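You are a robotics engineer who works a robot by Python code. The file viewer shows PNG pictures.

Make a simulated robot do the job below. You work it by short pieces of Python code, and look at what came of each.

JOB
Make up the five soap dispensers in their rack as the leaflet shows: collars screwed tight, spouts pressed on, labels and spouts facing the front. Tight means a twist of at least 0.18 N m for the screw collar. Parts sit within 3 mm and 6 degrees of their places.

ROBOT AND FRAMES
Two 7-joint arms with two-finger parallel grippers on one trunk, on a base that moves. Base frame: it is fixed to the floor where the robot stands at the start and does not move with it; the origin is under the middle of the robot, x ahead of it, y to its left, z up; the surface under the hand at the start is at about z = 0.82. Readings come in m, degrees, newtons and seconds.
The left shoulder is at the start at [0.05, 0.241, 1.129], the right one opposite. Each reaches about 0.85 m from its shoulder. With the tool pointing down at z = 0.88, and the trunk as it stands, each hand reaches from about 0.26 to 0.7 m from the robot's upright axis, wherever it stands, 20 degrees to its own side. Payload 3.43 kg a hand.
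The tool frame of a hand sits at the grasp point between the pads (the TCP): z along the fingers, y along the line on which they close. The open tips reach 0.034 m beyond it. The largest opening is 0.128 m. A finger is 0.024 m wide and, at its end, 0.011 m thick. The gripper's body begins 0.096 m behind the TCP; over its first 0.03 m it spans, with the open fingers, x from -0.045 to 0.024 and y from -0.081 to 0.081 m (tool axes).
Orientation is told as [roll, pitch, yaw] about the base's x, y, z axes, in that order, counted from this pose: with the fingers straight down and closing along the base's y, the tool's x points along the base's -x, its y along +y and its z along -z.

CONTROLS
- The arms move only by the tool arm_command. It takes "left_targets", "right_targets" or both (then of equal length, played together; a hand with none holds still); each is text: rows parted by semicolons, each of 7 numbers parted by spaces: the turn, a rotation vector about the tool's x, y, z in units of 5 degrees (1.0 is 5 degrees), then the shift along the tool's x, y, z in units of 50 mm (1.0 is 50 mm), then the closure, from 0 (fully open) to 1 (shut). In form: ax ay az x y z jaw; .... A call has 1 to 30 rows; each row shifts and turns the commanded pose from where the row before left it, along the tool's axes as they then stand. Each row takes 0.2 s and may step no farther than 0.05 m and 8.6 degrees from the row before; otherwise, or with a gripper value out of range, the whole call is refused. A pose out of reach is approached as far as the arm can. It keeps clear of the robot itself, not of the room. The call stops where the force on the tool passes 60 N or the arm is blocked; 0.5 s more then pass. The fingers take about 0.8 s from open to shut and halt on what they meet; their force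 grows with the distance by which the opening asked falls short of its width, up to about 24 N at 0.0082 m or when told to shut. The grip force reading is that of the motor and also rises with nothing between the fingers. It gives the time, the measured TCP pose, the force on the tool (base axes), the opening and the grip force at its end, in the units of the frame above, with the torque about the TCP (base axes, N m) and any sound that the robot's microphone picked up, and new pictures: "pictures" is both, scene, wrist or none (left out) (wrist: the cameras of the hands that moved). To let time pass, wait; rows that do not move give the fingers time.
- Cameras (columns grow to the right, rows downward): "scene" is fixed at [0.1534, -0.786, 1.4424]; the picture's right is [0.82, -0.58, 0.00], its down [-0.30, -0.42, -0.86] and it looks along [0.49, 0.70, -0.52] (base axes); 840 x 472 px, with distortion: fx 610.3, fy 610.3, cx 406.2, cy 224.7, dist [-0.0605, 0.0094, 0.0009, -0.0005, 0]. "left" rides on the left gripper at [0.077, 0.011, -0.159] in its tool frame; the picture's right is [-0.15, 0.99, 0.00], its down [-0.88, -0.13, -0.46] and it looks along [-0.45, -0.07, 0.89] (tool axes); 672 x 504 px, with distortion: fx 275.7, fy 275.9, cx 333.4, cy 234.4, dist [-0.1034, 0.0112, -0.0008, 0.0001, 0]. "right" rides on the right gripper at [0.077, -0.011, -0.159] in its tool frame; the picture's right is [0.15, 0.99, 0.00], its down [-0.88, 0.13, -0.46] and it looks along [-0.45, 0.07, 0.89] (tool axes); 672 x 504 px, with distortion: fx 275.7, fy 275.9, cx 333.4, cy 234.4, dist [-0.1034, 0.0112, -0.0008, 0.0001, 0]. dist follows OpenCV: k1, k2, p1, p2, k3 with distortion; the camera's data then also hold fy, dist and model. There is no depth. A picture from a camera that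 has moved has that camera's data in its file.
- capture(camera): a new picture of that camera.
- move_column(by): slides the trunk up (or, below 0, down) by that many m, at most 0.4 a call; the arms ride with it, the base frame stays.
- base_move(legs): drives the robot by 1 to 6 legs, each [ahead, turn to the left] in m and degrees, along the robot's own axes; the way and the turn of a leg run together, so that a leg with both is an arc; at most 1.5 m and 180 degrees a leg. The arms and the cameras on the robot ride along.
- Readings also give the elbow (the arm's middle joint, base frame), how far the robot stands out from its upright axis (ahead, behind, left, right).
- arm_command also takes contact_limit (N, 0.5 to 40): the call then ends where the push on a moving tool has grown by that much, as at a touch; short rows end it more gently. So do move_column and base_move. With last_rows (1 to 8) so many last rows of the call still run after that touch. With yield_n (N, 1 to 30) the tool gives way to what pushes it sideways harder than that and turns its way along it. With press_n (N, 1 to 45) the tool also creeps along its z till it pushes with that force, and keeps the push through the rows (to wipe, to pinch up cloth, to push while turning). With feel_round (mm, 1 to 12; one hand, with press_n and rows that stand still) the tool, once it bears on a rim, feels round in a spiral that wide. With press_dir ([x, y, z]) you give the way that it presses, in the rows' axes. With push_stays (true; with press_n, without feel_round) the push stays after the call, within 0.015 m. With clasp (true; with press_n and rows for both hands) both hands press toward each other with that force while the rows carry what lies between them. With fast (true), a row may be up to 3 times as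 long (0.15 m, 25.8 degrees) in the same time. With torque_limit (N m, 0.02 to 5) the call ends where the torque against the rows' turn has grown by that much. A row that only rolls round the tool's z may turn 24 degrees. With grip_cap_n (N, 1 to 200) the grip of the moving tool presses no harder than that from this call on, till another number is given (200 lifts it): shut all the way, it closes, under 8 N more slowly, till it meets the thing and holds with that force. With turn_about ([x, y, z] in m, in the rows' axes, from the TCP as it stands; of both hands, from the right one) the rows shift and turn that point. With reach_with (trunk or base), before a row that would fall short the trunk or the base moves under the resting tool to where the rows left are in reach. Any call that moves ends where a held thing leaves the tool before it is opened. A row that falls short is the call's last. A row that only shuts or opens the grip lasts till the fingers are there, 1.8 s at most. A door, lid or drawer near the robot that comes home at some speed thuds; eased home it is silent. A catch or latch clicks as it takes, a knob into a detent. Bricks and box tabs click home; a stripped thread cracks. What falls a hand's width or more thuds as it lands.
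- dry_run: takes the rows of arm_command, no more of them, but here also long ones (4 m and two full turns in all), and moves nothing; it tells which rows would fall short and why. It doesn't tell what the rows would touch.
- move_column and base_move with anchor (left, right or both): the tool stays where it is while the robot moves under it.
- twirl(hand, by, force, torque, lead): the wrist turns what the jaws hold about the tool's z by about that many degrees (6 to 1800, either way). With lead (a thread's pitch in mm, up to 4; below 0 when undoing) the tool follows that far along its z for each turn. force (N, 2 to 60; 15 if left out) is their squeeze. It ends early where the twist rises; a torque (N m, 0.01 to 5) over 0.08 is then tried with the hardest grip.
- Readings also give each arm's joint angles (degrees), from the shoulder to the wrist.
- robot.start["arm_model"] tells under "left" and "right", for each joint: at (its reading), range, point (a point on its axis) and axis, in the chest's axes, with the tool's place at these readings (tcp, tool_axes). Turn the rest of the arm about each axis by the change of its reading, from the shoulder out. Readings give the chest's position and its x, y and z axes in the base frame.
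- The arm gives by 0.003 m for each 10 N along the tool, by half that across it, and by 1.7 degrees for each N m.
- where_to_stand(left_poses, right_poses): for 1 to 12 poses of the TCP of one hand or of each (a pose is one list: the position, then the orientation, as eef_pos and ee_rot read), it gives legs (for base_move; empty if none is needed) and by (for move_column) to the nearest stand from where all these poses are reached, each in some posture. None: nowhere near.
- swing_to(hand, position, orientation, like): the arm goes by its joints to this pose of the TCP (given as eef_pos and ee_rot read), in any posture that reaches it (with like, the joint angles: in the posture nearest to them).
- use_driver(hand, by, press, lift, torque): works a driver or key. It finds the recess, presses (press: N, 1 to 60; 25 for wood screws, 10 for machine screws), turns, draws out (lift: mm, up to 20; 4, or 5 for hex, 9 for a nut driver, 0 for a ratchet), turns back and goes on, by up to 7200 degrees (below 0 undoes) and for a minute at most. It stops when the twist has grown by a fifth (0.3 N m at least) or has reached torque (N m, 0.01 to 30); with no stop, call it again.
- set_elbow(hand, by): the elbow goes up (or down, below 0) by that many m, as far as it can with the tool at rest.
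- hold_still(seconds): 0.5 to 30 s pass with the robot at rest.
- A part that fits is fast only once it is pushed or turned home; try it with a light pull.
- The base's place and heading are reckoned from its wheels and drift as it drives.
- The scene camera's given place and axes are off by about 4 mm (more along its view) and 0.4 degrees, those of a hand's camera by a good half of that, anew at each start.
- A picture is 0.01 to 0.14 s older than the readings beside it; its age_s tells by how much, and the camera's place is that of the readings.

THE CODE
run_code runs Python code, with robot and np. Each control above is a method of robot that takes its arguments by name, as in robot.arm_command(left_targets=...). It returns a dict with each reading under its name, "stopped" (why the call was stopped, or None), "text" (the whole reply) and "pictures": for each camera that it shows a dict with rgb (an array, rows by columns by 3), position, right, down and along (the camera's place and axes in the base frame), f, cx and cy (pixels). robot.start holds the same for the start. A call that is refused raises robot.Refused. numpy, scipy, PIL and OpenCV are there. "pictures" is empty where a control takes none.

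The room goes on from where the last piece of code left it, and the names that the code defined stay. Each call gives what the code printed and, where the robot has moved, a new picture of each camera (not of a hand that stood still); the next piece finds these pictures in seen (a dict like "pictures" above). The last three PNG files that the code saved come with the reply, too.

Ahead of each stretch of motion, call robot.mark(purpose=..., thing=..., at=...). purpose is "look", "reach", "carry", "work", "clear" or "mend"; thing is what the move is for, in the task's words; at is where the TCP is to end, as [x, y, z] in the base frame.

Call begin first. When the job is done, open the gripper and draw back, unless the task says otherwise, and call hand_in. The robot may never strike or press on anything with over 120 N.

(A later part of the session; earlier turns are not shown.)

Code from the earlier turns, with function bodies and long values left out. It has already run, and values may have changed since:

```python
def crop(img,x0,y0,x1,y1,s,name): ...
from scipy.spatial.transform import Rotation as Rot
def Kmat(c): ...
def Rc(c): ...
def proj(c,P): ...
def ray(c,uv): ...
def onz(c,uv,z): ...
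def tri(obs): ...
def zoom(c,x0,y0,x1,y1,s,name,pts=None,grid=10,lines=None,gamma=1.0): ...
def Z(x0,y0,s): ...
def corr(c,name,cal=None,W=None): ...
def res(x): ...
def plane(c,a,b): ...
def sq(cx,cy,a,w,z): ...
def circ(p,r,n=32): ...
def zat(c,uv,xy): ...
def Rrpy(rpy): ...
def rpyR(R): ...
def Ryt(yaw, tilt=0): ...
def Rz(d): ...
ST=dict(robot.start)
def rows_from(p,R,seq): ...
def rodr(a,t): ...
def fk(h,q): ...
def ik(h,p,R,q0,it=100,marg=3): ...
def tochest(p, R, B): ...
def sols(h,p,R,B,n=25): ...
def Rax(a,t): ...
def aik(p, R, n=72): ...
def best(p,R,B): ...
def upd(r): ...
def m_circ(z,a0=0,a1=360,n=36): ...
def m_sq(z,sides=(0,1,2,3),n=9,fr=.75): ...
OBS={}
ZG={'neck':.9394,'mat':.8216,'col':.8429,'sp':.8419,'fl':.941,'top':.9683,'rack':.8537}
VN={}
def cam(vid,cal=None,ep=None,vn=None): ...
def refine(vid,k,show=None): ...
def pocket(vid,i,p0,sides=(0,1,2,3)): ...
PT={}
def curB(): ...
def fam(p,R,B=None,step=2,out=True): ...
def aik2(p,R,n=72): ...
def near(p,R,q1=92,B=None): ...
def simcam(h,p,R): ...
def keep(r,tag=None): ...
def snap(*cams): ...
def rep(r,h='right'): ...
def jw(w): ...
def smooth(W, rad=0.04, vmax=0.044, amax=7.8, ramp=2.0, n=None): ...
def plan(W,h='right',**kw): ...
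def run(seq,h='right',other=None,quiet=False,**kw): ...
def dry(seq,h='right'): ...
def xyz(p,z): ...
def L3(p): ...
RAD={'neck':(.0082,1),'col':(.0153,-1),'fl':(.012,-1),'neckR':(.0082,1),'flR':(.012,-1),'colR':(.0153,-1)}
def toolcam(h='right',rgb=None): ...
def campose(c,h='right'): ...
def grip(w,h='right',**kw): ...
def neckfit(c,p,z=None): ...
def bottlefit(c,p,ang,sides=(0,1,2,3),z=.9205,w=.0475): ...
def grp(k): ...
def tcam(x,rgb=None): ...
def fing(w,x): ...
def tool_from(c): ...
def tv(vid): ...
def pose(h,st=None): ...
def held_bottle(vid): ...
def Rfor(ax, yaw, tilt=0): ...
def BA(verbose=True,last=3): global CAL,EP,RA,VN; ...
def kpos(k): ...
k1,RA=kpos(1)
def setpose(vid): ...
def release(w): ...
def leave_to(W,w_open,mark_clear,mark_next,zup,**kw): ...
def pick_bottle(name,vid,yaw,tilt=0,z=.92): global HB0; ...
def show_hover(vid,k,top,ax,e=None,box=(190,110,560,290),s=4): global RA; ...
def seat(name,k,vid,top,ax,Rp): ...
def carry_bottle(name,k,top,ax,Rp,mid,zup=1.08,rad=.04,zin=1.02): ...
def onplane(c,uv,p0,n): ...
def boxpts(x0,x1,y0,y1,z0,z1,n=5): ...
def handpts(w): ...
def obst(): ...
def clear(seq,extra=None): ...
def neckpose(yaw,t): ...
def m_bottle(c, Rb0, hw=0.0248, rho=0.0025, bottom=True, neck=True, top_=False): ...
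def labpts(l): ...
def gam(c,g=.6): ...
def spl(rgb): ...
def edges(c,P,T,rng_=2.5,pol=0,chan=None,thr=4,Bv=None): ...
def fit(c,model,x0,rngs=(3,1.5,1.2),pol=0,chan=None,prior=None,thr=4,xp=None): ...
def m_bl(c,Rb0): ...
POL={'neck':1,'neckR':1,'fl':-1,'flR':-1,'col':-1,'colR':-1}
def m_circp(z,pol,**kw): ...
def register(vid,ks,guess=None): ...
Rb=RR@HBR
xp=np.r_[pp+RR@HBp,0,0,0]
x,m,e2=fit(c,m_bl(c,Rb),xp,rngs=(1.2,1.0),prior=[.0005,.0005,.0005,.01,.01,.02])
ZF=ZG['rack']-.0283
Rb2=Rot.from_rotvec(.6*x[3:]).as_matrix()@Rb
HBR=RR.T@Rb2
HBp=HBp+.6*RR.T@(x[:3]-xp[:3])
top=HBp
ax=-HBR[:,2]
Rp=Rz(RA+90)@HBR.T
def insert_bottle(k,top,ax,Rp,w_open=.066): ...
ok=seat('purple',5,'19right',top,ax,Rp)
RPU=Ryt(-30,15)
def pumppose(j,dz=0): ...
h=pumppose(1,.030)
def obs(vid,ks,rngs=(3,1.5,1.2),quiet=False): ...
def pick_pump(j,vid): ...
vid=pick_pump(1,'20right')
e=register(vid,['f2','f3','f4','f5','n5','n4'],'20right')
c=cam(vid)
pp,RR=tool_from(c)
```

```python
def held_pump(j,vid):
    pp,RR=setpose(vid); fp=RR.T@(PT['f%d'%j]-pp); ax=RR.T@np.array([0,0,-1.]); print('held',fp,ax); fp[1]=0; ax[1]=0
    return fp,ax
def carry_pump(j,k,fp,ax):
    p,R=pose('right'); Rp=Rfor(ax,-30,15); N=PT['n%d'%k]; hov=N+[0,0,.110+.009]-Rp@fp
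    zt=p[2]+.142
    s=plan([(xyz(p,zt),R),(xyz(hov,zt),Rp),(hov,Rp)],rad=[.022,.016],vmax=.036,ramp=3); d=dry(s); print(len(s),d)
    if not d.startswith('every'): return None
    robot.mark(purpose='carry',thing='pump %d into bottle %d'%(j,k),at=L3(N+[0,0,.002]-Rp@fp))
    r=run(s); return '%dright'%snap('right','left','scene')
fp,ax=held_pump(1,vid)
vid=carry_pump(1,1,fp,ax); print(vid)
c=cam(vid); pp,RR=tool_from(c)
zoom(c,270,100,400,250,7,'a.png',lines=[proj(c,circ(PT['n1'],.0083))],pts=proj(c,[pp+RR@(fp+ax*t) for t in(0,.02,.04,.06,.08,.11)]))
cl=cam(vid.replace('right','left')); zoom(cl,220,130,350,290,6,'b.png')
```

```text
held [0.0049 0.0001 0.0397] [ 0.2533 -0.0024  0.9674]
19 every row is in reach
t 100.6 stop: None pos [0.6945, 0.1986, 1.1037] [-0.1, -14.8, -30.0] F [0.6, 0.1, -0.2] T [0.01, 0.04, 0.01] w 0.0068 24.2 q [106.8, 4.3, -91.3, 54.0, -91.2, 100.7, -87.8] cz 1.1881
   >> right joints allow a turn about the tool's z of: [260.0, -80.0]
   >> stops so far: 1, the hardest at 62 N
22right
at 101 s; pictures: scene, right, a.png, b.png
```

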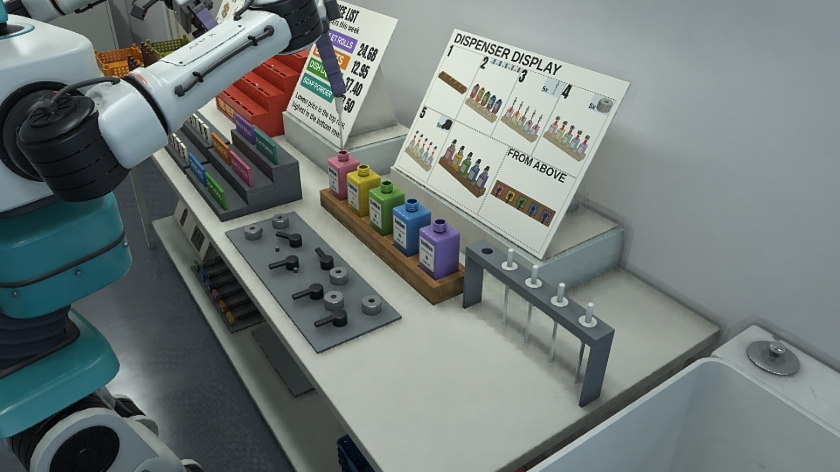

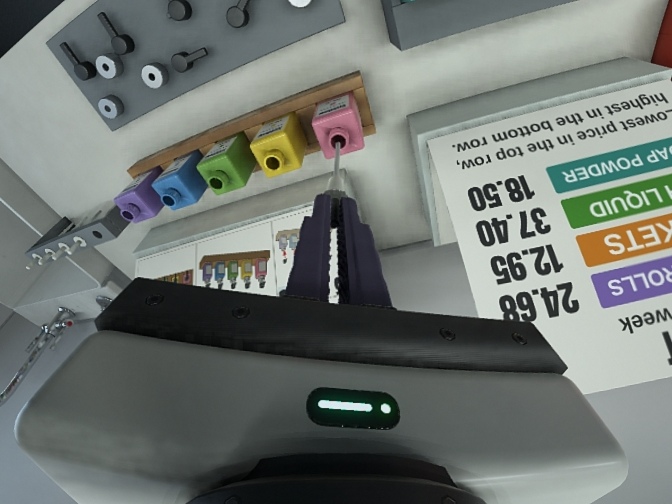

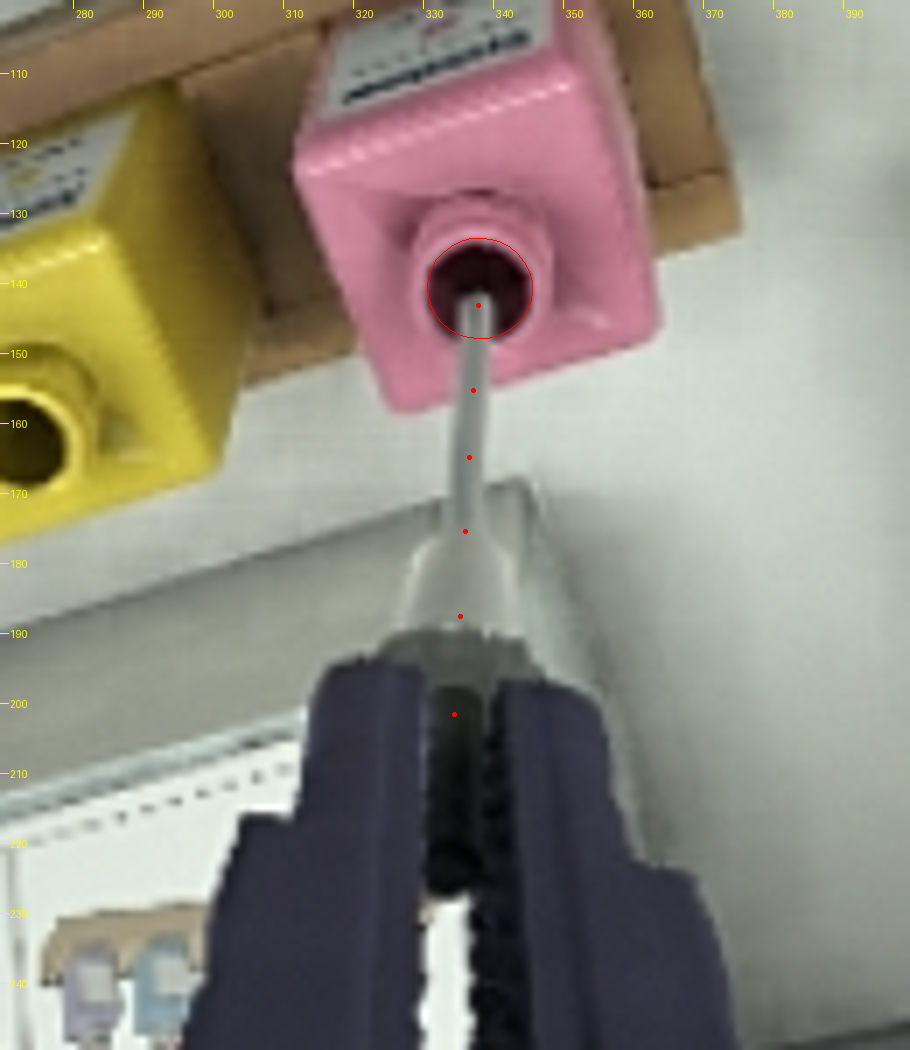

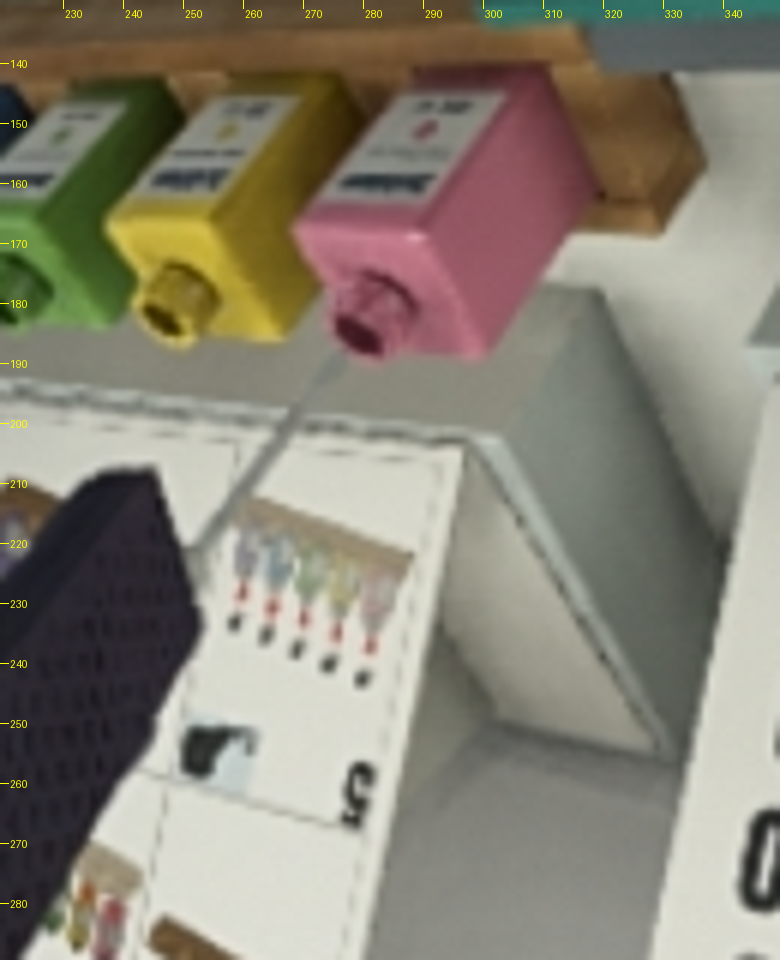

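```python
def seat_pump(j,k,vid,fp,ax):
    p,R=setpose(vid); Rp=Rfor(ax,-30,15); N=PT['n%d'%k]; f0=p+R@fp; print('corr mm',((N-f0)*1000).round(1))
    zs=list(np.linspace(f0[2]-N[2]-.004,.006,23))+[.004,.0025,.0012,.0002]
    robot.mark(purpose='carry',thing='pump %d into bottle %d'%(j,k),at=L3(N+[0,0,.002]-Rp@fp))
    r=run([(N+[0,0,z]-Rp@fp,Rp,1.) for z in zs],contact_limit=5); p,R=pose('right'); d=p+R@fp-N; print('flange over neck mm',(d*1000).round(1))
    return d[2]<.005
e=register(vid,['n2','n3','n4','n5','c3','c4','c5'])
ok=seat_pump(1,1,vid,fp,ax); print(ok)
i=snap('right','left'); zoom(cam('%dright'%i),270,130,400,250,7,'a.png'); zoom(cam('%dleft'%i),240,150,330,230,9,'b.png')
```

```text
22right n2 [0.  0.1] m0.05 | n3 [ 0.  -0.1] m0.07 | n4 [0.1 0.1] m0.06 | n5 [-0.3  0.2] m0.08 | c3 [ 0. -0.] m0.07 | c4 [ 0.  -0.1] m0.11 | c5 [-0. -0.] m0.08
rms 0.53 {'col': 0.8425, 'fl': 0.9403, 'mat': 0.8222, 'neck': 0.9398, 'neckR': 0.9458, 'rack': 0.8542, 'sp': 0.8415, 'top': 0.9672} cal [-0.01 -0.09  0.11] [-0.25 -1.25 -1.16]
  22right [ 0.08 -0.01  0.03] [-0.3   0.33  0.13]
corr mm [   0.9   -1.2 -118. ]
t 106.4 stop: None pos [0.6954, 0.1984, 0.9872] [0.0, -14.7, -29.9] F [-0.3, 0.5, 0.3] T [0.02, -0.03, -0.02] w 0.0068 24.0 q [96.5, 7.5, -96.0, 62.0, -96.4, 90.7, -81.7] cz 1.1882
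   >> right joints allow a turn about the tool's z of: [250.0, -90.0]
   >> stops so far: 1, the hardest at 62 N
flange over neck mm [ 0.8 -0.2  2.3]
True
at 106 s; pictures: scene, right, a.png, b.png
```

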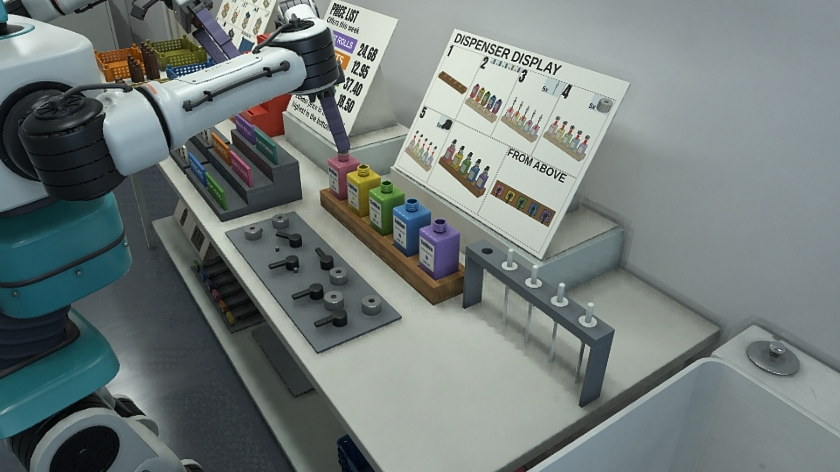

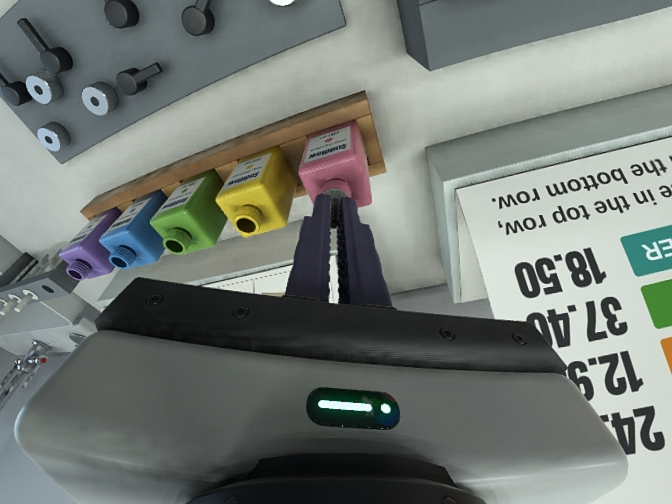

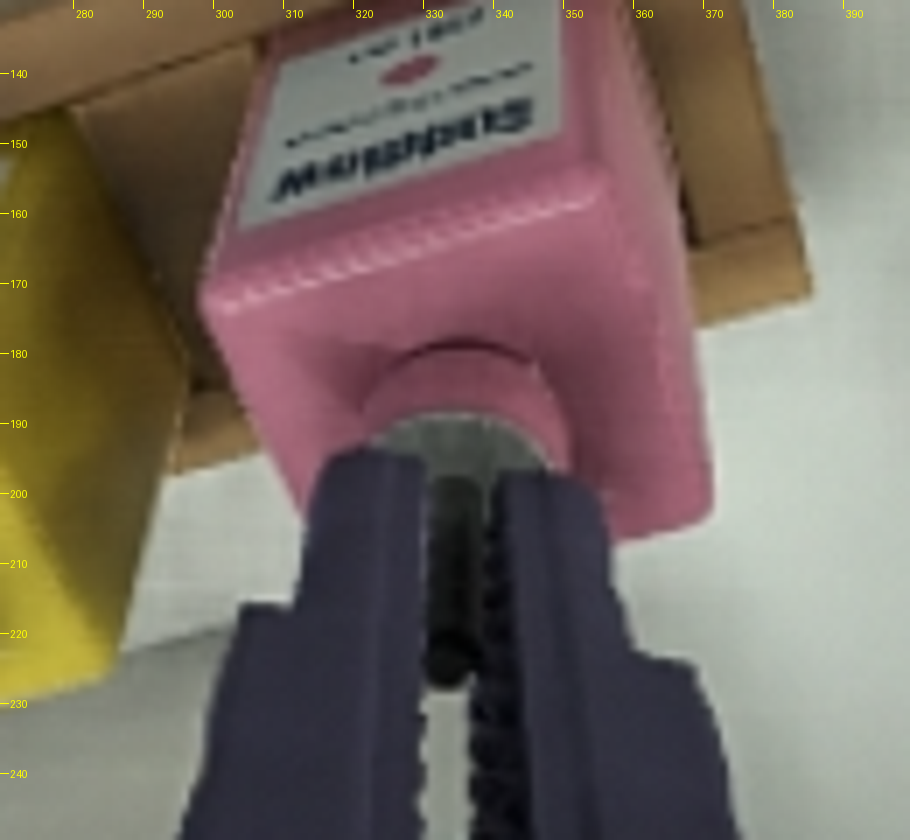

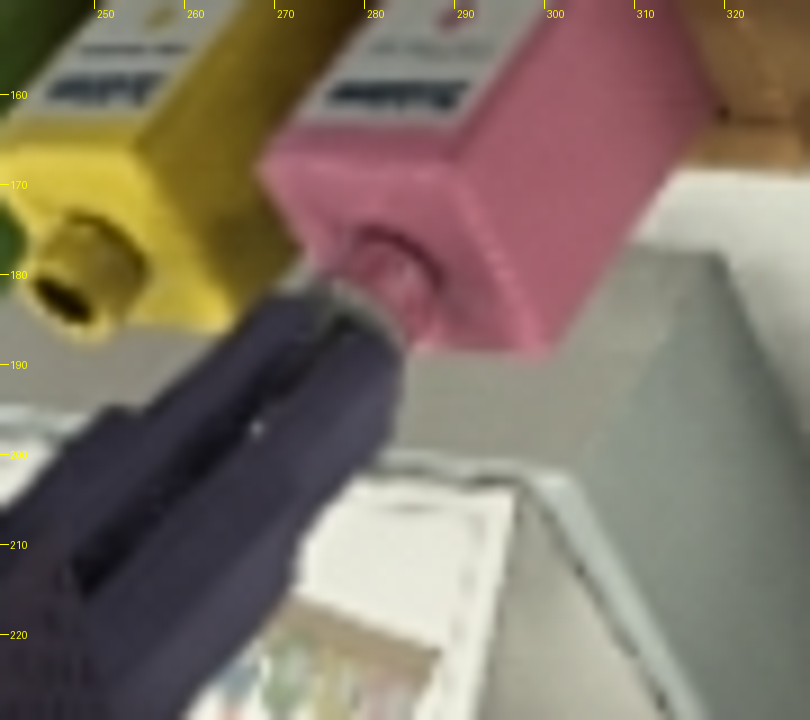

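```python
def vis(vid,ks):
    # drop landmarks hidden by the gripper
    c=cam(vid); out=[]
    for k in ks:
        u_,v_=proj(c,PT[k])[0]
        if 10<u_<662 and 10<v_<262+ (u_-130)*.085*(u_>130) and not(285<u_<385 and v_>183): out.append(k)
    return out
def next_pump(j,k):
    p,R=pose('right'); h=pumppose(j,.030)
    r=leave_to([(h+[0,0,.012],RPU,jw(.034)),(h,None,None)],.026,'pump %d'%(j-1),dict(purpose='reach',thing='pump %d'%j,at=L3(pumppose(j))),p[2]+.042,rad=[.014,.015],vmax=.04)
    if r is None or r['stopped']: return False
    vid='%dright'%snap('right')
    register(vid,['f%d'%i for i in range(j,6)]+vis(vid,['n%d'%i for i in range(k,6)]))
    if (vid,'f%d'%j) not in OBS: print('pump not found'); return False
    v2=pick_pump(j,vid)
    if v2 is None or not .005<ST['right_grip_width']<.009: return False
    VN[v2]=VN[vid].copy(); lm=['f%d'%i for i in range(j+1,6)]+vis(v2,['n%d'%i for i in range(k,6)])
    register(v2,lm)
    if sum(1 for v,_ in OBS if v==v2)>=3: fp,ax=held_pump(j,v2)
    else:
        setpose(v2); fp=RPU.T@(PT['f%d'%j]-pumppose(j)); pp,RR=pose('right'); ax=RR.T@np.array([0,0,-1.]); ax[1]=0; print('held (planned)',fp,ax)
    v3=carry_pump(j,k,fp,ax)
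    if v3 is None: return False
    e=register(v3,vis(v3,['n%d'%i for i in range(k+1,6)]+['f%d'%i for i in range(j+1,6)]+['c%d'%i for i in range(1,6)]))
    c=cam(v3); pp,RR=tool_from(c)
    zoom(c,290,110,390,240,6,'a.png',lines=[proj(c,circ(PT['n%d'%k],.0083))],pts=proj(c,[pp+RR@(fp+ax*t) for t in(0,.02,.04,.06,.08,.11)]))
    return v3,fp,ax
res_=next_pump(2,2)
```

```text
t 107.1 stop: None pos [0.6954, 0.1982, 0.9871] [0.0, -14.7, -29.9] F [-0.9, 0.4, 0.9] T [0.01, 0.01, 0.03] w 0.0257 0.0 q [96.5, 7.5, -96.0, 62.0, -96.4, 90.7, -81.6] cz 1.1881
   >> right joints allow a turn about the tool's z of: [250.0, -90.0]
   >> stops so far: 1, the hardest at 62 N
15 every row is in reach
t 110.7 stop: None pos [0.6926, -0.2806, 1.011] [0.2, -15.0, -29.9] F [-0.3, 0.0, 0.7] T [0.03, 0.01, 0.01] w 0.0337 0.0 q [101.3, 78.1, -94.5, 90.8, -100.1, 87.9, -123.7] cz 1.1894
   >> right joints allow a turn about the tool's z of: [290.0, -40.0]
   >> stops so far: 1, the hardest at 62 N
24right f2 [0. 0.] m0.07 | f3 [0. 0.] m0.07 | f4 [ 0.  -0.1] m0.08 | f5 [-0.1  0.1] m0.07 | n4 [-0.  0.] m0.07 | n5 [0. 0.] m0.07
rms 0.53 {'col': 0.8425, 'fl': 0.9404, 'mat': 0.8223, 'neck': 0.9399, 'neckR': 0.9458, 'rack': 0.8543, 'sp': 0.8415, 'top': 0.9673} cal [-0.01 -0.09  0.12] [-0.25 -1.26 -1.2 ]
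  24right [-0.03  0.03 -0.  ] [-0.24  0.05 -0.57]
t 112.5 stop: None pos [0.6908, -0.2818, 0.9817] [0.2, -15.1, -29.9] F [0.3, 0.3, 0.8] T [0.0, 0.02, 0.03] w 0.0256 0.0 q [97.8, 78.7, -95.8, 91.7, -101.1, 83.4, -122.5] cz 1.1894
   >> right joints allow a turn about the tool's z of: [290.0, -50.0]
   >> stops so far: 1, the hardest at 62 N
t 113.0 stop: None pos [0.6907, -0.2819, 0.9816] [0.2, -15.1, -29.9] F [0.4, -0.3, -0.5] T [0.02, 0.01, 0.02] w 0.0065 24.5 q [97.8, 78.7, -95.8, 91.7, -101.1, 83.4, -122.5] cz 1.1894
   >> right joints allow a turn about the tool's z of: [290.0, -50.0]
   >> stops so far: 1, the hardest at 62 N
25right f3 [0. 0.] m0.03 | f4 [ 0.  -0.1] m0.07 | f5 [-0.  0.] m0.05 | n5 [0. 0.] m0.06
rms 0.52 {'col': 0.8426, 'fl': 0.9405, 'mat': 0.8224, 'neck': 0.94, 'neckR': 0.9459, 'rack': 0.8544, 'sp': 0.8416, 'top': 0.9673} cal [-0.01 -0.09  0.12] [-0.29 -1.27 -1.25]
  25right [-0.05  0.06  0.04] [-0.84 -0.58 -0.61]
held [0.0054 0.0004 0.0392] [ 0.261  -0.001   0.9653]
18 every row is in reach
t 117.0 stop: None pos [0.6913, 0.1195, 1.1055] [-0.1, -15.2, -29.9] F [-0.4, -1.3, -0.3] T [-0.01, 0.0, 0.02] w 0.0065 23.9 q [107.7, 20.3, -91.2, 72.3, -90.9, 101.3, -85.6] cz 1.1878
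   >> right joints allow a turn about the tool's z of: [260.0, -80.0]
   >> stops so far: 1, the hardest at 62 N
26right n3 [0. 0.] m0.07 | n4 [-0. -0.] m0.06 | n5 [ 0.1 -0. ] m0.05 | f3 [-0.1  0.1] m0.07 | f4 [-0.3  0.1] m0.08 | f5 [0.3 0.1] m0.07 | c3 [0. 0.] m0.08 | c4 [0. 0.] m0.08 | c5 [-0.  -0.1] m0.09
rms 0.52 {'col': 0.8428, 'fl': 0.9407, 'mat': 0.8226, 'neck': 0.9401, 'neckR': 0.9461, 'rack': 0.8546, 'sp': 0.8418, 'top': 0.9675} cal [-0.   -0.09  0.12] [-0.23 -1.24 -1.36]
  26right [-0.03 -0.01 -0.02] [-0.55  0.78  0.16]
at 117 s; pictures: scene, right, a.png
```

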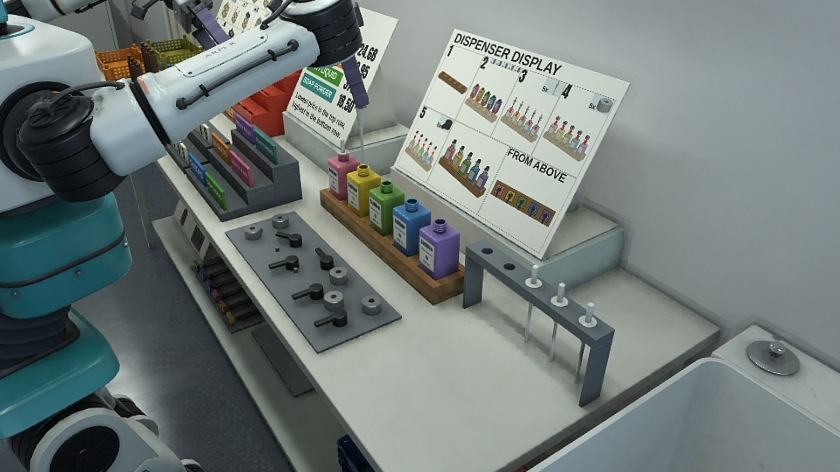

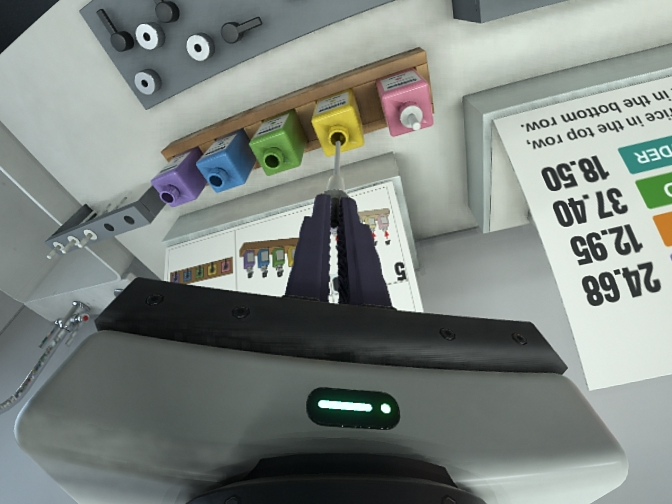

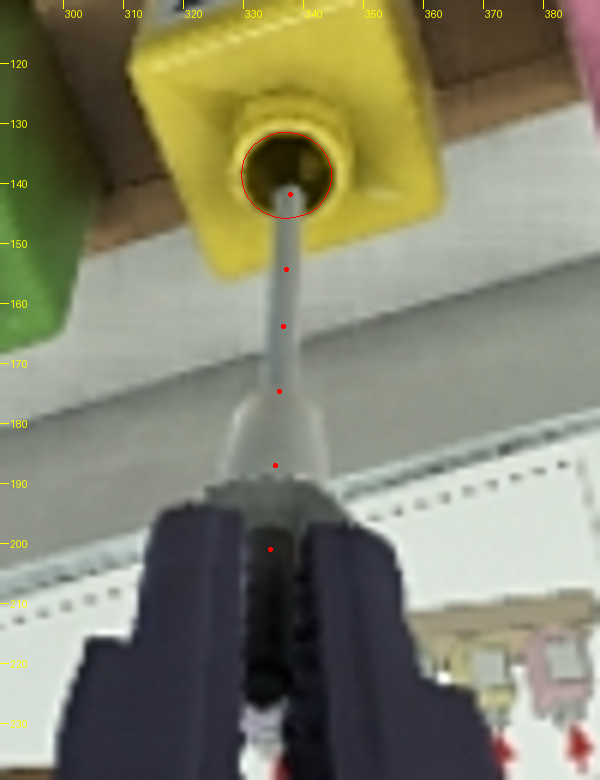

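```python
ZG['flR']=ZG['neckR']+.002
PT['g1']=xyz(PT['n1'],ZG['flR']); obs('26right',['g1'])
ok=seat_pump(2,2,*res_)
if ok:
    res_=next_pump(3,3); PT['g2']=xyz(PT['n2'],ZG['flR']); obs(res_[0],['g1','g2'])
```

```text
26right g1 [-0.3 -0.3] m0.07
corr mm [   0.2   -1.6 -119.8]
t 122.7 stop: None pos [0.692, 0.1161, 0.9867] [0.0, -15.3, -29.9] F [0.0, -0.2, 4.6] T [0.03, 0.0, 0.0] w 0.0065 23.8 q [97.1, 23.1, -95.9, 79.2, -98.0, 90.8, -80.0] cz 1.1879
   >> right joints allow a turn about the tool's z of: [250.0, -90.0]
   >> stops so far: 1, the hardest at 62 N
flange over neck mm [ 1.6 -0.2  2.8]
t 123.9 stop: None pos [0.6918, 0.1161, 0.9867] [-0.1, -15.2, -29.8] F [0.5, 0.1, -0.4] T [0.02, 0.01, 0.01] w 0.0257 0.1 q [97.2, 23.0, -95.9, 79.2, -97.9, 90.9, -80.1] cz 1.1878
   >> right joints allow a turn about the tool's z of: [250.0, -90.0]
   >> stops so far: 1, the hardest at 62 N
14 every row is in reach
t 127.2 stop: None pos [0.6844, -0.3299, 1.0057] [0.4, -14.8, -30.2] F [-0.1, 0.5, -0.3] T [-0.01, -0.03, 0.0] w 0.0338 0.0 q [99.0, 82.3, -92.4, 86.9, -100.0, 86.5, -131.3] cz 1.1907
   >> right joints allow a turn about the tool's z of: [300.0, -40.0]
   >> stops so far: 1, the hardest at 62 N
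27right f3 [ 0.1 -0. ] m0.08 | f4 [-0. -0.] m0.10 | f5 [-0.  0.] m0.07 | n5 [-0. -0.] m0.07
rms 0.51 {'col': 0.8428, 'fl': 0.9406, 'flR': 0.9479, 'mat': 0.8226, 'neck': 0.9401, 'neckR': 0.946, 'rack': 0.8546, 'sp': 0.8418, 'top': 0.9675} cal [-0.01 -0.09  0.11] [-0.17 -1.25 -1.37]
  27right [ 0.09 -0.    0.02] [ 0.36  1.11 -0.35]
t 129.2 stop: None pos [0.6879, -0.3295, 0.9818] [-0.3, -15.2, -29.9] F [0.0, 0.5, -0.6] T [-0.03, 0.0, -0.03] w 0.0259 0.0 q [96.1, 82.0, -93.6, 87.0, -101.1, 82.8, -130.1] cz 1.1907
   >> right joints allow a turn about the tool's z of: [300.0, -40.0]
   >> stops so far: 1, the hardest at 62 N
t 129.7 stop: None pos [0.6879, -0.3295, 0.9818] [-0.3, -15.2, -29.9] F [0.0, -0.6, -0.2] T [0.0, 0.02, -0.01] w 0.0065 24.2 q [96.1, 82.0, -93.6, 87.0, -101.1, 82.8, -130.1] cz 1.1907
   >> right joints allow a turn about the tool's z of: [300.0, -40.0]
   >> stops so far: 1, the hardest at 62 N
28right f4 [ 0.1 -0. ] m0.06 | f5 [-0.  0.] m0.07 | n5 [0. 0.] m0.06
rms 0.51 {'col': 0.8428, 'fl': 0.9407, 'flR': 0.9479, 'mat': 0.8226, 'neck': 0.9402, 'neckR': 0.9461, 'rack': 0.8546, 'sp': 0.8418, 'top': 0.9675} cal [-0.01 -0.09  0.11] [-0.19 -1.24 -1.41]
  28right [-0.01  0.02 -0.  ] [-0.62 -0.2   0.23]
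held [0.005  0.0004 0.0403] [0.2628 0.0041 0.9648]
17 every row is in reach
t 133.5 stop: None pos [0.6892, 0.0351, 1.1058] [0.1, -15.0, -30.1] F [-0.2, -0.2, -0.5] T [-0.02, 0.01, 0.01] w 0.0065 23.6 q [107.4, 34.8, -89.3, 84.1, -92.1, 102.8, -88.1] cz 1.1868
   >> right joints allow a turn about the tool's z of: [260.0, -80.0]
   >> stops so far: 1, the hardest at 62 N
29right n4 [0. 0.] m0.07 | n5 [-0.1  0.1] m0.06 | f4 [-0.  -0.1] m0.07 | f5 [0.1 0. ] m0.09 | c3 [0.1 0. ] m0.08 | c5 [ 0.  -0.1] m0.08
rms 0.51 {'col': 0.8428, 'fl': 0.9406, 'flR': 0.9479, 'mat': 0.8226, 'neck': 0.9401, 'neckR': 0.946, 'rack': 0.8546, 'sp': 0.8418, 'top': 0.9675} cal [-0.01 -0.08  0.12] [-0.2  -1.22 -1.45]
  29right [-0.07  0.04 -0.07] [-0.28 -0.25  1.31]
29right g1 [-0. -0.] m0.07 | g2 [ 0.2 -0.3] m0.08
at 134 s; pictures: scene, right, a.png
```

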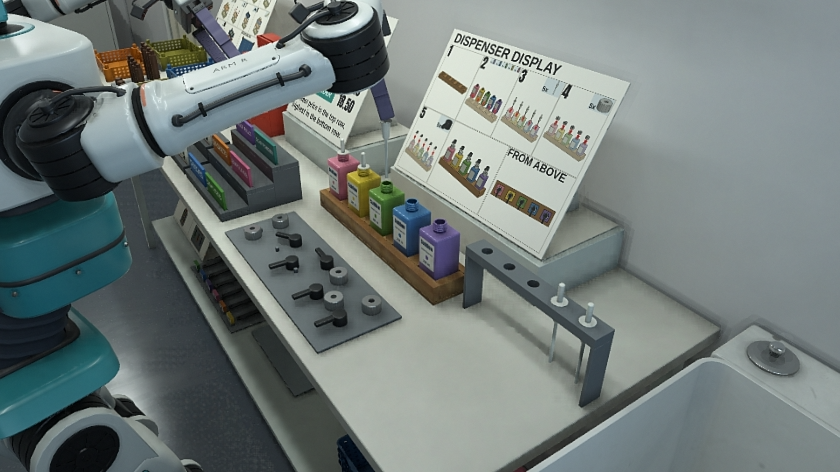

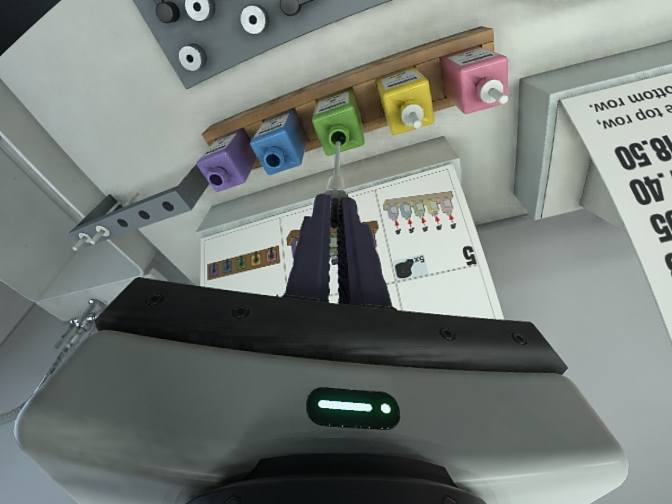

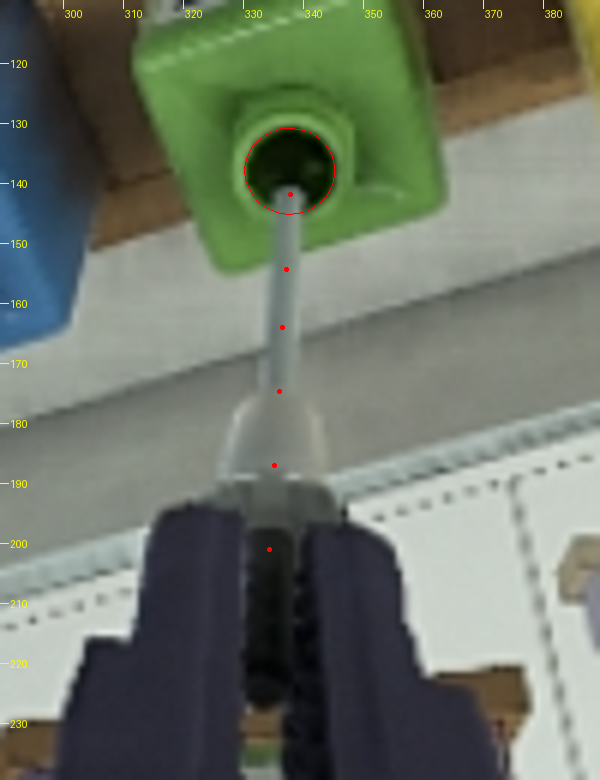

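```python
def next_pump(j,k):
    p,R=pose('right'); h=pumppose(j,.033)
    r=leave_to([(h+[0,0,.012],RPU,jw(.034)),(h,None,None)],.026,'pump %d'%(j-1),dict(purpose='reach',thing='pump %d'%j,at=L3(pumppose(j))),p[2]+.044,rad=[.014,.015],vmax=.04)
    if r is None or r['stopped']: return False
    vid='%dright'%snap('right')
    register(vid,['f%d'%i for i in range(j,6)]+vis(vid,['n%d'%i for i in range(k,6)]))
    if (vid,'f%d'%j) not in OBS: print('pump not found'); return False
    v2=pick_pump(j,vid)
    if v2 is None or not .005<ST['right_grip_width']<.009: return False
    # held pose: flange arc in this picture, depth from the mean of plan and camera pose
    c=cam(v2); pp,RR=tool_from(c); g=pumppose(j); dz=.5*(pp[2]-g[2]); z=ZG['fl']+dz
    x,m,e=fit(c,m_circp(z,-1,a0=105,a1=195,n=14),[*PT['f%d'%j][:2],.0115],rngs=(3,1.5,1.2),prior=[.002,.002,.00005])
    fp=RR.T@(np.array([x[0],x[1],z])-pp); ax=RR.T@np.array([0,0,-1.]); print('held',fp,ax,m,len(e)); fp[1]=0; ax[1]=0
    if abs(fp[0]-.005)>.0025: print('odd held pose'); return False
    v3=carry_pump(j,k,fp,ax)
    if v3 is None: return False
    PT['g%d'%(k-1)]=xyz(PT['n%d'%(k-1)],ZG['flR'])
    e=register(v3,vis(v3,['n%d'%i for i in range(k+1,6)]+['g%d'%i for i in range(1,k)]+['f%d'%i for i in range(j+1,6)]+['c%d'%i for i in range(1,6)]))
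    c=cam(v3); pp,RR=tool_from(c)
    zoom(c,290,110,390,240,6,'a.png',lines=[proj(c,circ(PT['n%d'%k],.0083))],pts=proj(c,[pp+RR@(fp+ax*t) for t in(0,.02,.04,.06,.08,.11)]))
    return v3,fp,ax
BA(verbose=False)
ok=seat_pump(3,3,*res_)
if ok: res_=next_pump(4,4)
```

```text
corr mm [  -0.6   -0.2 -120.3]
t 139.1 stop: None pos [0.6895, 0.035, 0.988] [0.1, -15.0, -30.1] F [-0.3, 0.1, 0.5] T [-0.03, -0.03, 0.0] w 0.0065 24.0 q [96.1, 37.5, -93.7, 90.5, -100.0, 91.8, -83.0] cz 1.1869
   >> right joints allow a turn about the tool's z of: [260.0, -90.0]
   >> stops so far: 1, the hardest at 62 N
flange over neck mm [ 1.2 -0.3  1.5]
t 139.9 stop: None pos [0.69, 0.035, 0.9858] [0.1, -15.4, -29.7] F [-0.2, 0.4, -0.9] T [0.0, -0.02, -0.02] w 0.0255 0.1 q [96.1, 37.5, -93.9, 90.9, -100.5, 91.6, -82.9] cz 1.1868
   >> right joints allow a turn about the tool's z of: [260.0, -90.0]
   >> stops so far: 1, the hardest at 62 N
14 every row is in reach
t 143.6 stop: None pos [0.6833, -0.3796, 1.0124] [0.2, -14.7, -30.0] F [0.7, 0.8, 0.4] T [-0.01, -0.01, 0.0] w 0.0338 0.1 q [98.8, 83.9, -90.4, 79.8, -99.8, 86.9, -140.4] cz 1.1889
   >> right joints allow a turn about the tool's z of: [310.0, -30.0]
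   >> stops so far: 1, the hardest at 62 N
30right f4 [0. 0.] m0.06 | f5 [-0. -0.] m0.09 | n5 [0. 0.] m0.06
rms 0.5 {'col': 0.8428, 'fl': 0.9407, 'flR': 0.9478, 'mat': 0.8226, 'neck': 0.9402, 'neckR': 0.9461, 'rack': 0.8546, 'sp': 0.8419, 'top': 0.9675} cal [-0.01 -0.08  0.12] [-0.22 -1.22 -1.44]
  30right [-0.08  0.02  0.05] [-0.11 -0.6  -0.35]
t 145.4 stop: None pos [0.6868, -0.3796, 0.9813] [0.0, -15.1, -30.5] F [-0.2, 0.1, -0.6] T [0.01, 0.04, -0.04] w 0.0256 0.1 q [95.0, 84.2, -92.1, 80.3, -99.9, 81.5, -138.8] cz 1.1889
   >> right joints allow a turn about the tool's z of: [310.0, -30.0]
   >> stops so far: 1, the hardest at 62 N
t 146.0 stop: None pos [0.6872, -0.3806, 0.9819] [0.1, -15.1, -30.5] F [-0.1, 0.3, 0.3] T [-0.01, -0.03, 0.01] w 0.0065 23.8 q [95.0, 84.1, -92.0, 80.1, -99.9, 81.5, -138.9] cz 1.1889
   >> right joints allow a turn about the tool's z of: [310.0, -30.0]
   >> stops so far: 1, the hardest at 62 N
held [0.0058 0.0003 0.0402] [0.2608 0.0007 0.9654] 0.07018434698003227 14
16 every row is in reach
t 149.6 stop: None pos [0.6845, -0.0449, 1.1041] [-0.1, -15.0, -29.9] F [0.5, 0.3, -0.8] T [0.0, 0.0, -0.01] w 0.0068 23.9 q [107.1, 47.6, -87.8, 91.4, -93.3, 103.9, -94.0] cz 1.1877
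   >> right joints allow a turn about the tool's z of: [260.0, -70.0]
   >> stops so far: 1, the hardest at 62 N
32right n5 [-0. -0.] m0.07 | g1 [0. 0.] m0.05 | g2 [-0. -0.] m0.04 | g3 [0. 0.] m0.08 | f5 [-0. -0.] m0.07 | c5 [0. 0.] m0.08
rms 0.5 {'col': 0.8429, 'fl': 0.9407, 'flR': 0.9479, 'mat': 0.8226, 'neck': 0.9402, 'neckR': 0.9461, 'rack': 0.8547, 'sp': 0.8419, 'top': 0.9676} cal [-0.01 -0.08  0.12] [-0.21 -1.21 -1.49]
  32right [-0.04  0.12  0.04] [-0.79  0.2   0.03]
at 150 s; pictures: scene, right, a.png
```

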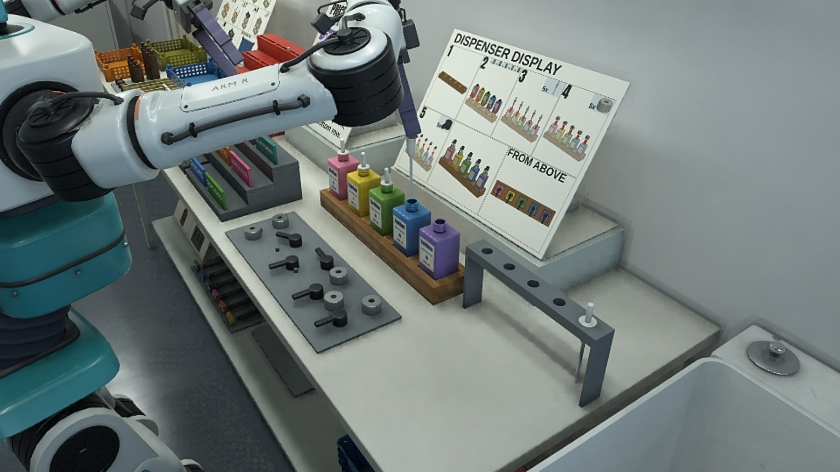

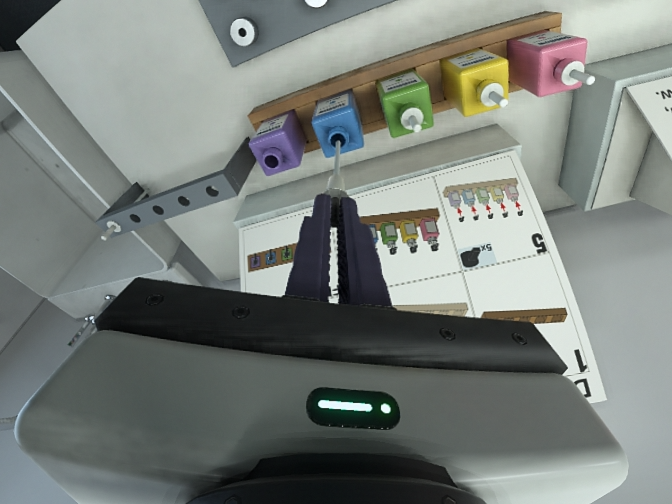

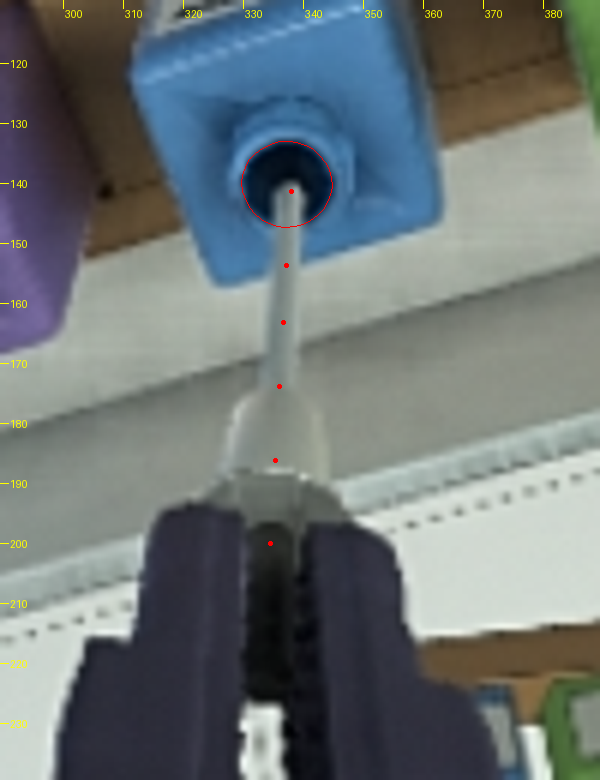

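```python
ok=seat_pump(4,4,*res_)
if ok: res_=next_pump(5,5)
```

```text
corr mm [   1.6   -2.  -118.4]
t 155.3 stop: None pos [0.6858, -0.0474, 0.9885] [0.3, -15.1, -30.0] F [-0.4, -0.6, 5.1] T [-0.07, 0.0, -0.01] w 0.0068 23.8 q [95.1, 51.2, -91.9, 97.6, -101.7, 91.5, -89.8] cz 1.1871
   >> right joints allow a turn about the tool's z of: [260.0, -80.0]
   >> stops so far: 1, the hardest at 62 N
flange over neck mm [0.5 0.6 2.2]
t 156.5 stop: None pos [0.6856, -0.0474, 0.9885] [0.3, -15.1, -30.0] F [0.2, 0.0, 0.0] T [-0.02, 0.03, 0.03] w 0.0257 0.1 q [95.1, 51.3, -91.8, 97.8, -101.6, 91.5, -89.7] cz 1.187
   >> right joints allow a turn about the tool's z of: [260.0, -80.0]
   >> stops so far: 1, the hardest at 62 N
13 every row is in reach
t 159.8 stop: None pos [0.6856, -0.432, 1.0128] [-0.2, -15.3, -29.8] F [-0.4, -0.3, 0.1] T [0.01, 0.0, -0.02] w 0.0337 0.1 q [94.0, 84.0, -84.4, 70.5, -100.6, 86.1, -149.9] cz 1.187
   >> right joints allow a turn about the tool's z of: [320.0, -20.0]
   >> stops so far: 1, the hardest at 62 N
33right f5 [-0. -0.] m0.07
rms 0.5 {'col': 0.8428, 'fl': 0.9407, 'flR': 0.9479, 'mat': 0.8226, 'neck': 0.9402, 'neckR': 0.9461, 'rack': 0.8546, 'sp': 0.8418, 'top': 0.9675} cal [-0.01 -0.08  0.11] [-0.19 -1.22 -1.47]
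  33right [ 0.02 -0.03  0.02] [0.49 0.43 0.16]
t 161.4 stop: None pos [0.6854, -0.4303, 0.9813] [-0.2, -15.3, -29.8] F [0.2, 0.0, 0.0] T [0.04, 0.02, 0.0] w 0.0265 0.2 q [90.1, 84.9, -86.1, 72.0, -99.3, 80.9, -148.4] cz 1.187
   >> right joints allow a turn about the tool's z of: [320.0, -20.0]
   >> stops so far: 1, the hardest at 62 N
t 162.2 stop: None pos [0.6854, -0.4306, 0.9812] [0.2, -14.9, -30.0] F [0.3, 0.4, 0.7] T [-0.01, 0.01, 0.0] w 0.0067 23.9 q [90.1, 84.8, -86.0, 71.5, -98.8, 81.0, -148.9] cz 1.187
   >> right joints allow a turn about the tool's z of: [320.0, -20.0]
   >> stops so far: 1, the hardest at 62 N
held [0.0045 0.0003 0.0405] [ 0.2555 -0.0016  0.9668] 0.1444823476523264 14
16 every row is in reach
t 165.9 stop: None pos [0.6802, -0.1291, 1.1036] [0.0, -15.0, -29.9] F [-0.5, 0.0, 0.0] T [-0.02, 0.0, 0.01] w 0.0067 24.0 q [106.1, 59.8, -85.0, 94.9, -95.3, 105.1, -103.1] cz 1.187
   >> right joints allow a turn about the tool's z of: [270.0, -70.0]
   >> stops so far: 1, the hardest at 62 N
35right g1 [-0. -0.] m0.08 | g2 [0. 0.] m0.08 | g3 [-0.  0.] m0.07 | g4 [-0. -0.] m0.06
rms 0.49 {'col': 0.8428, 'fl': 0.9407, 'flR': 0.9476, 'mat': 0.8226, 'neck': 0.9402, 'neckR': 0.9461, 'rack': 0.8546, 'sp': 0.8418, 'top': 0.9675} cal [-0.01 -0.08  0.12] [-0.19 -1.2  -1.47]
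  35right [ 0.08 -0.05  0.04] [ 0.16 -0.14  0.93]
at 166 s; pictures: scene, right, a.png
```

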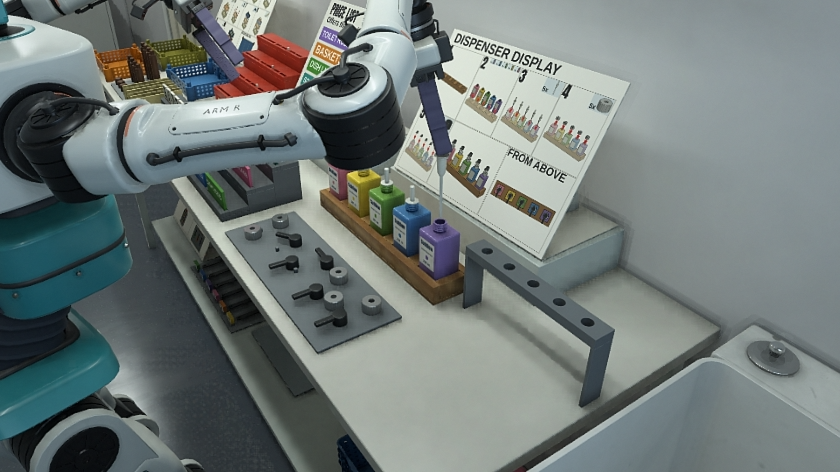

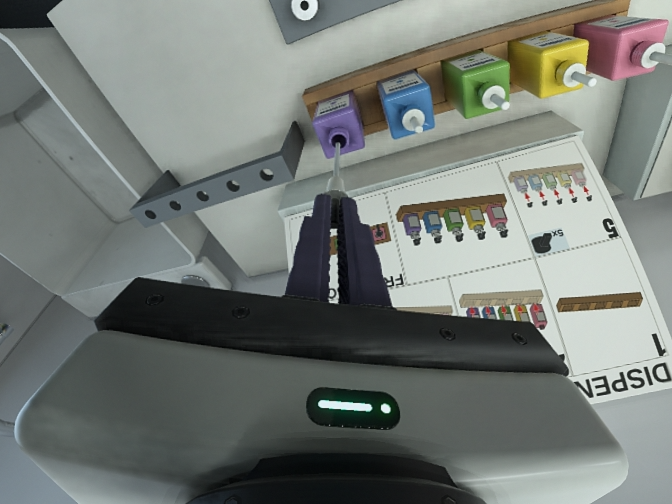

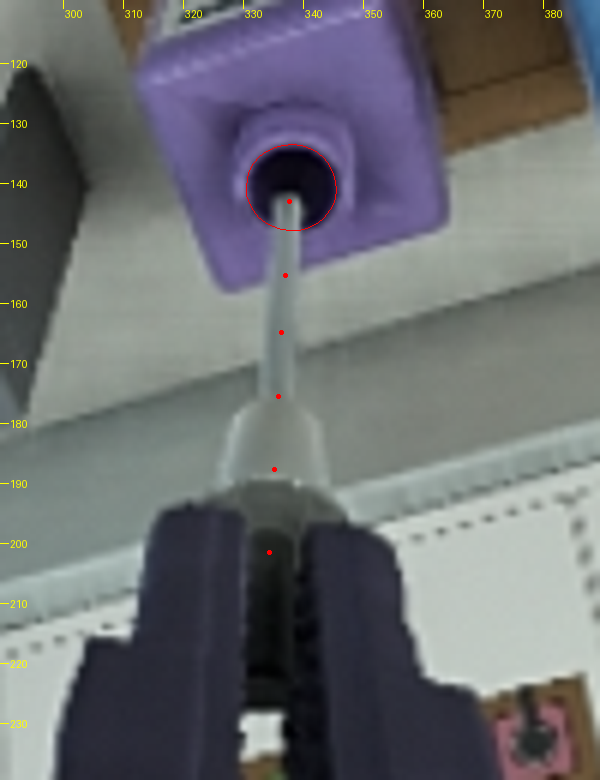

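```python
ok=seat_pump(5,5,*res_); print(ok)
c=cam('19right'); n=PT['n3']; d=c['position']-n; d[2]=0; d/=np.linalg.norm(d)
zoom(c,455,218,492,255,24,'a.png',pts=proj(c,[n+.0113*d-[0,0,.001*k] for k in range(0,16,3)]),gamma=.8)
c=cam('19right'); n=PT['c3']; d=c['position']-n; d[2]=0; d/=np.linalg.norm(d)
zoom(c,485,15,545,75,15,'b.png',pts=proj(c,[n+.0153*d-[0,0,.001*k] for k in (0,16,18,20)]))
for v,k in[('11right','c5'),('11right','c4'),('16right','c3'),('19right','c3'),('8right','c5')]:
    x,m,e=fit(cam(v),m_circp(ZG['col'],1),[*PT[k][:2],.0047],rngs=(1.5,1.2),prior=[.001,.001,.002]); print(v,k,(x[:2]-PT[k][:2])*1000,x[2],m)
for k in PT:
    if k[0] in 'ng' and k[1].isdigit(): print(k,PT[k])
```

```text
corr mm [   1.    -0.4 -117.2]
t 171.6 stop: None pos [0.6834, -0.1311, 0.9873] [0.2, -14.5, -30.0] F [0.0, -0.1, 1.4] T [0.0, -0.01, 0.0] w 0.0067 24.0 q [93.5, 63.4, -89.0, 100.0, -102.1, 91.3, -99.7] cz 1.187
   >> right joints allow a turn about the tool's z of: [270.0, -70.0]
   >> stops so far: 1, the hardest at 62 N
flange over neck mm [ 1.5 -1.5  1.5]
True
11right c5 [0.1304 0.1967] 0.00485713819424475 0.07491726122886087
11right c4 [ 0.0511 -0.0074] 0.00486870777971953 0.06567223188296856
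16right c3 [-0.2444 -0.081 ] 0.004863452615662695 0.061990151495914456
19right c3 [-0.092   0.0454] 0.004957868555178502 0.17363121548555757
8right c5 [-0.1222  0.1473] 0.004911407489742509 0.0646277394880582
n1 [0.7014 0.196  0.9461]
n2 [0.6983 0.1147 0.9461]
n3 [0.6959 0.0324 0.9461]
n4 [ 0.6929 -0.0494  0.9461]
n5 [ 0.6887 -0.1316  0.9461]
g1 [0.7012 0.1957 0.9476]
g2 [0.6986 0.1144 0.9476]
g3 [0.6966 0.0324 0.9476]
g4 [ 0.6933 -0.0496  0.9476]
at 172 s; pictures: scene, right, a.png, b.png
```

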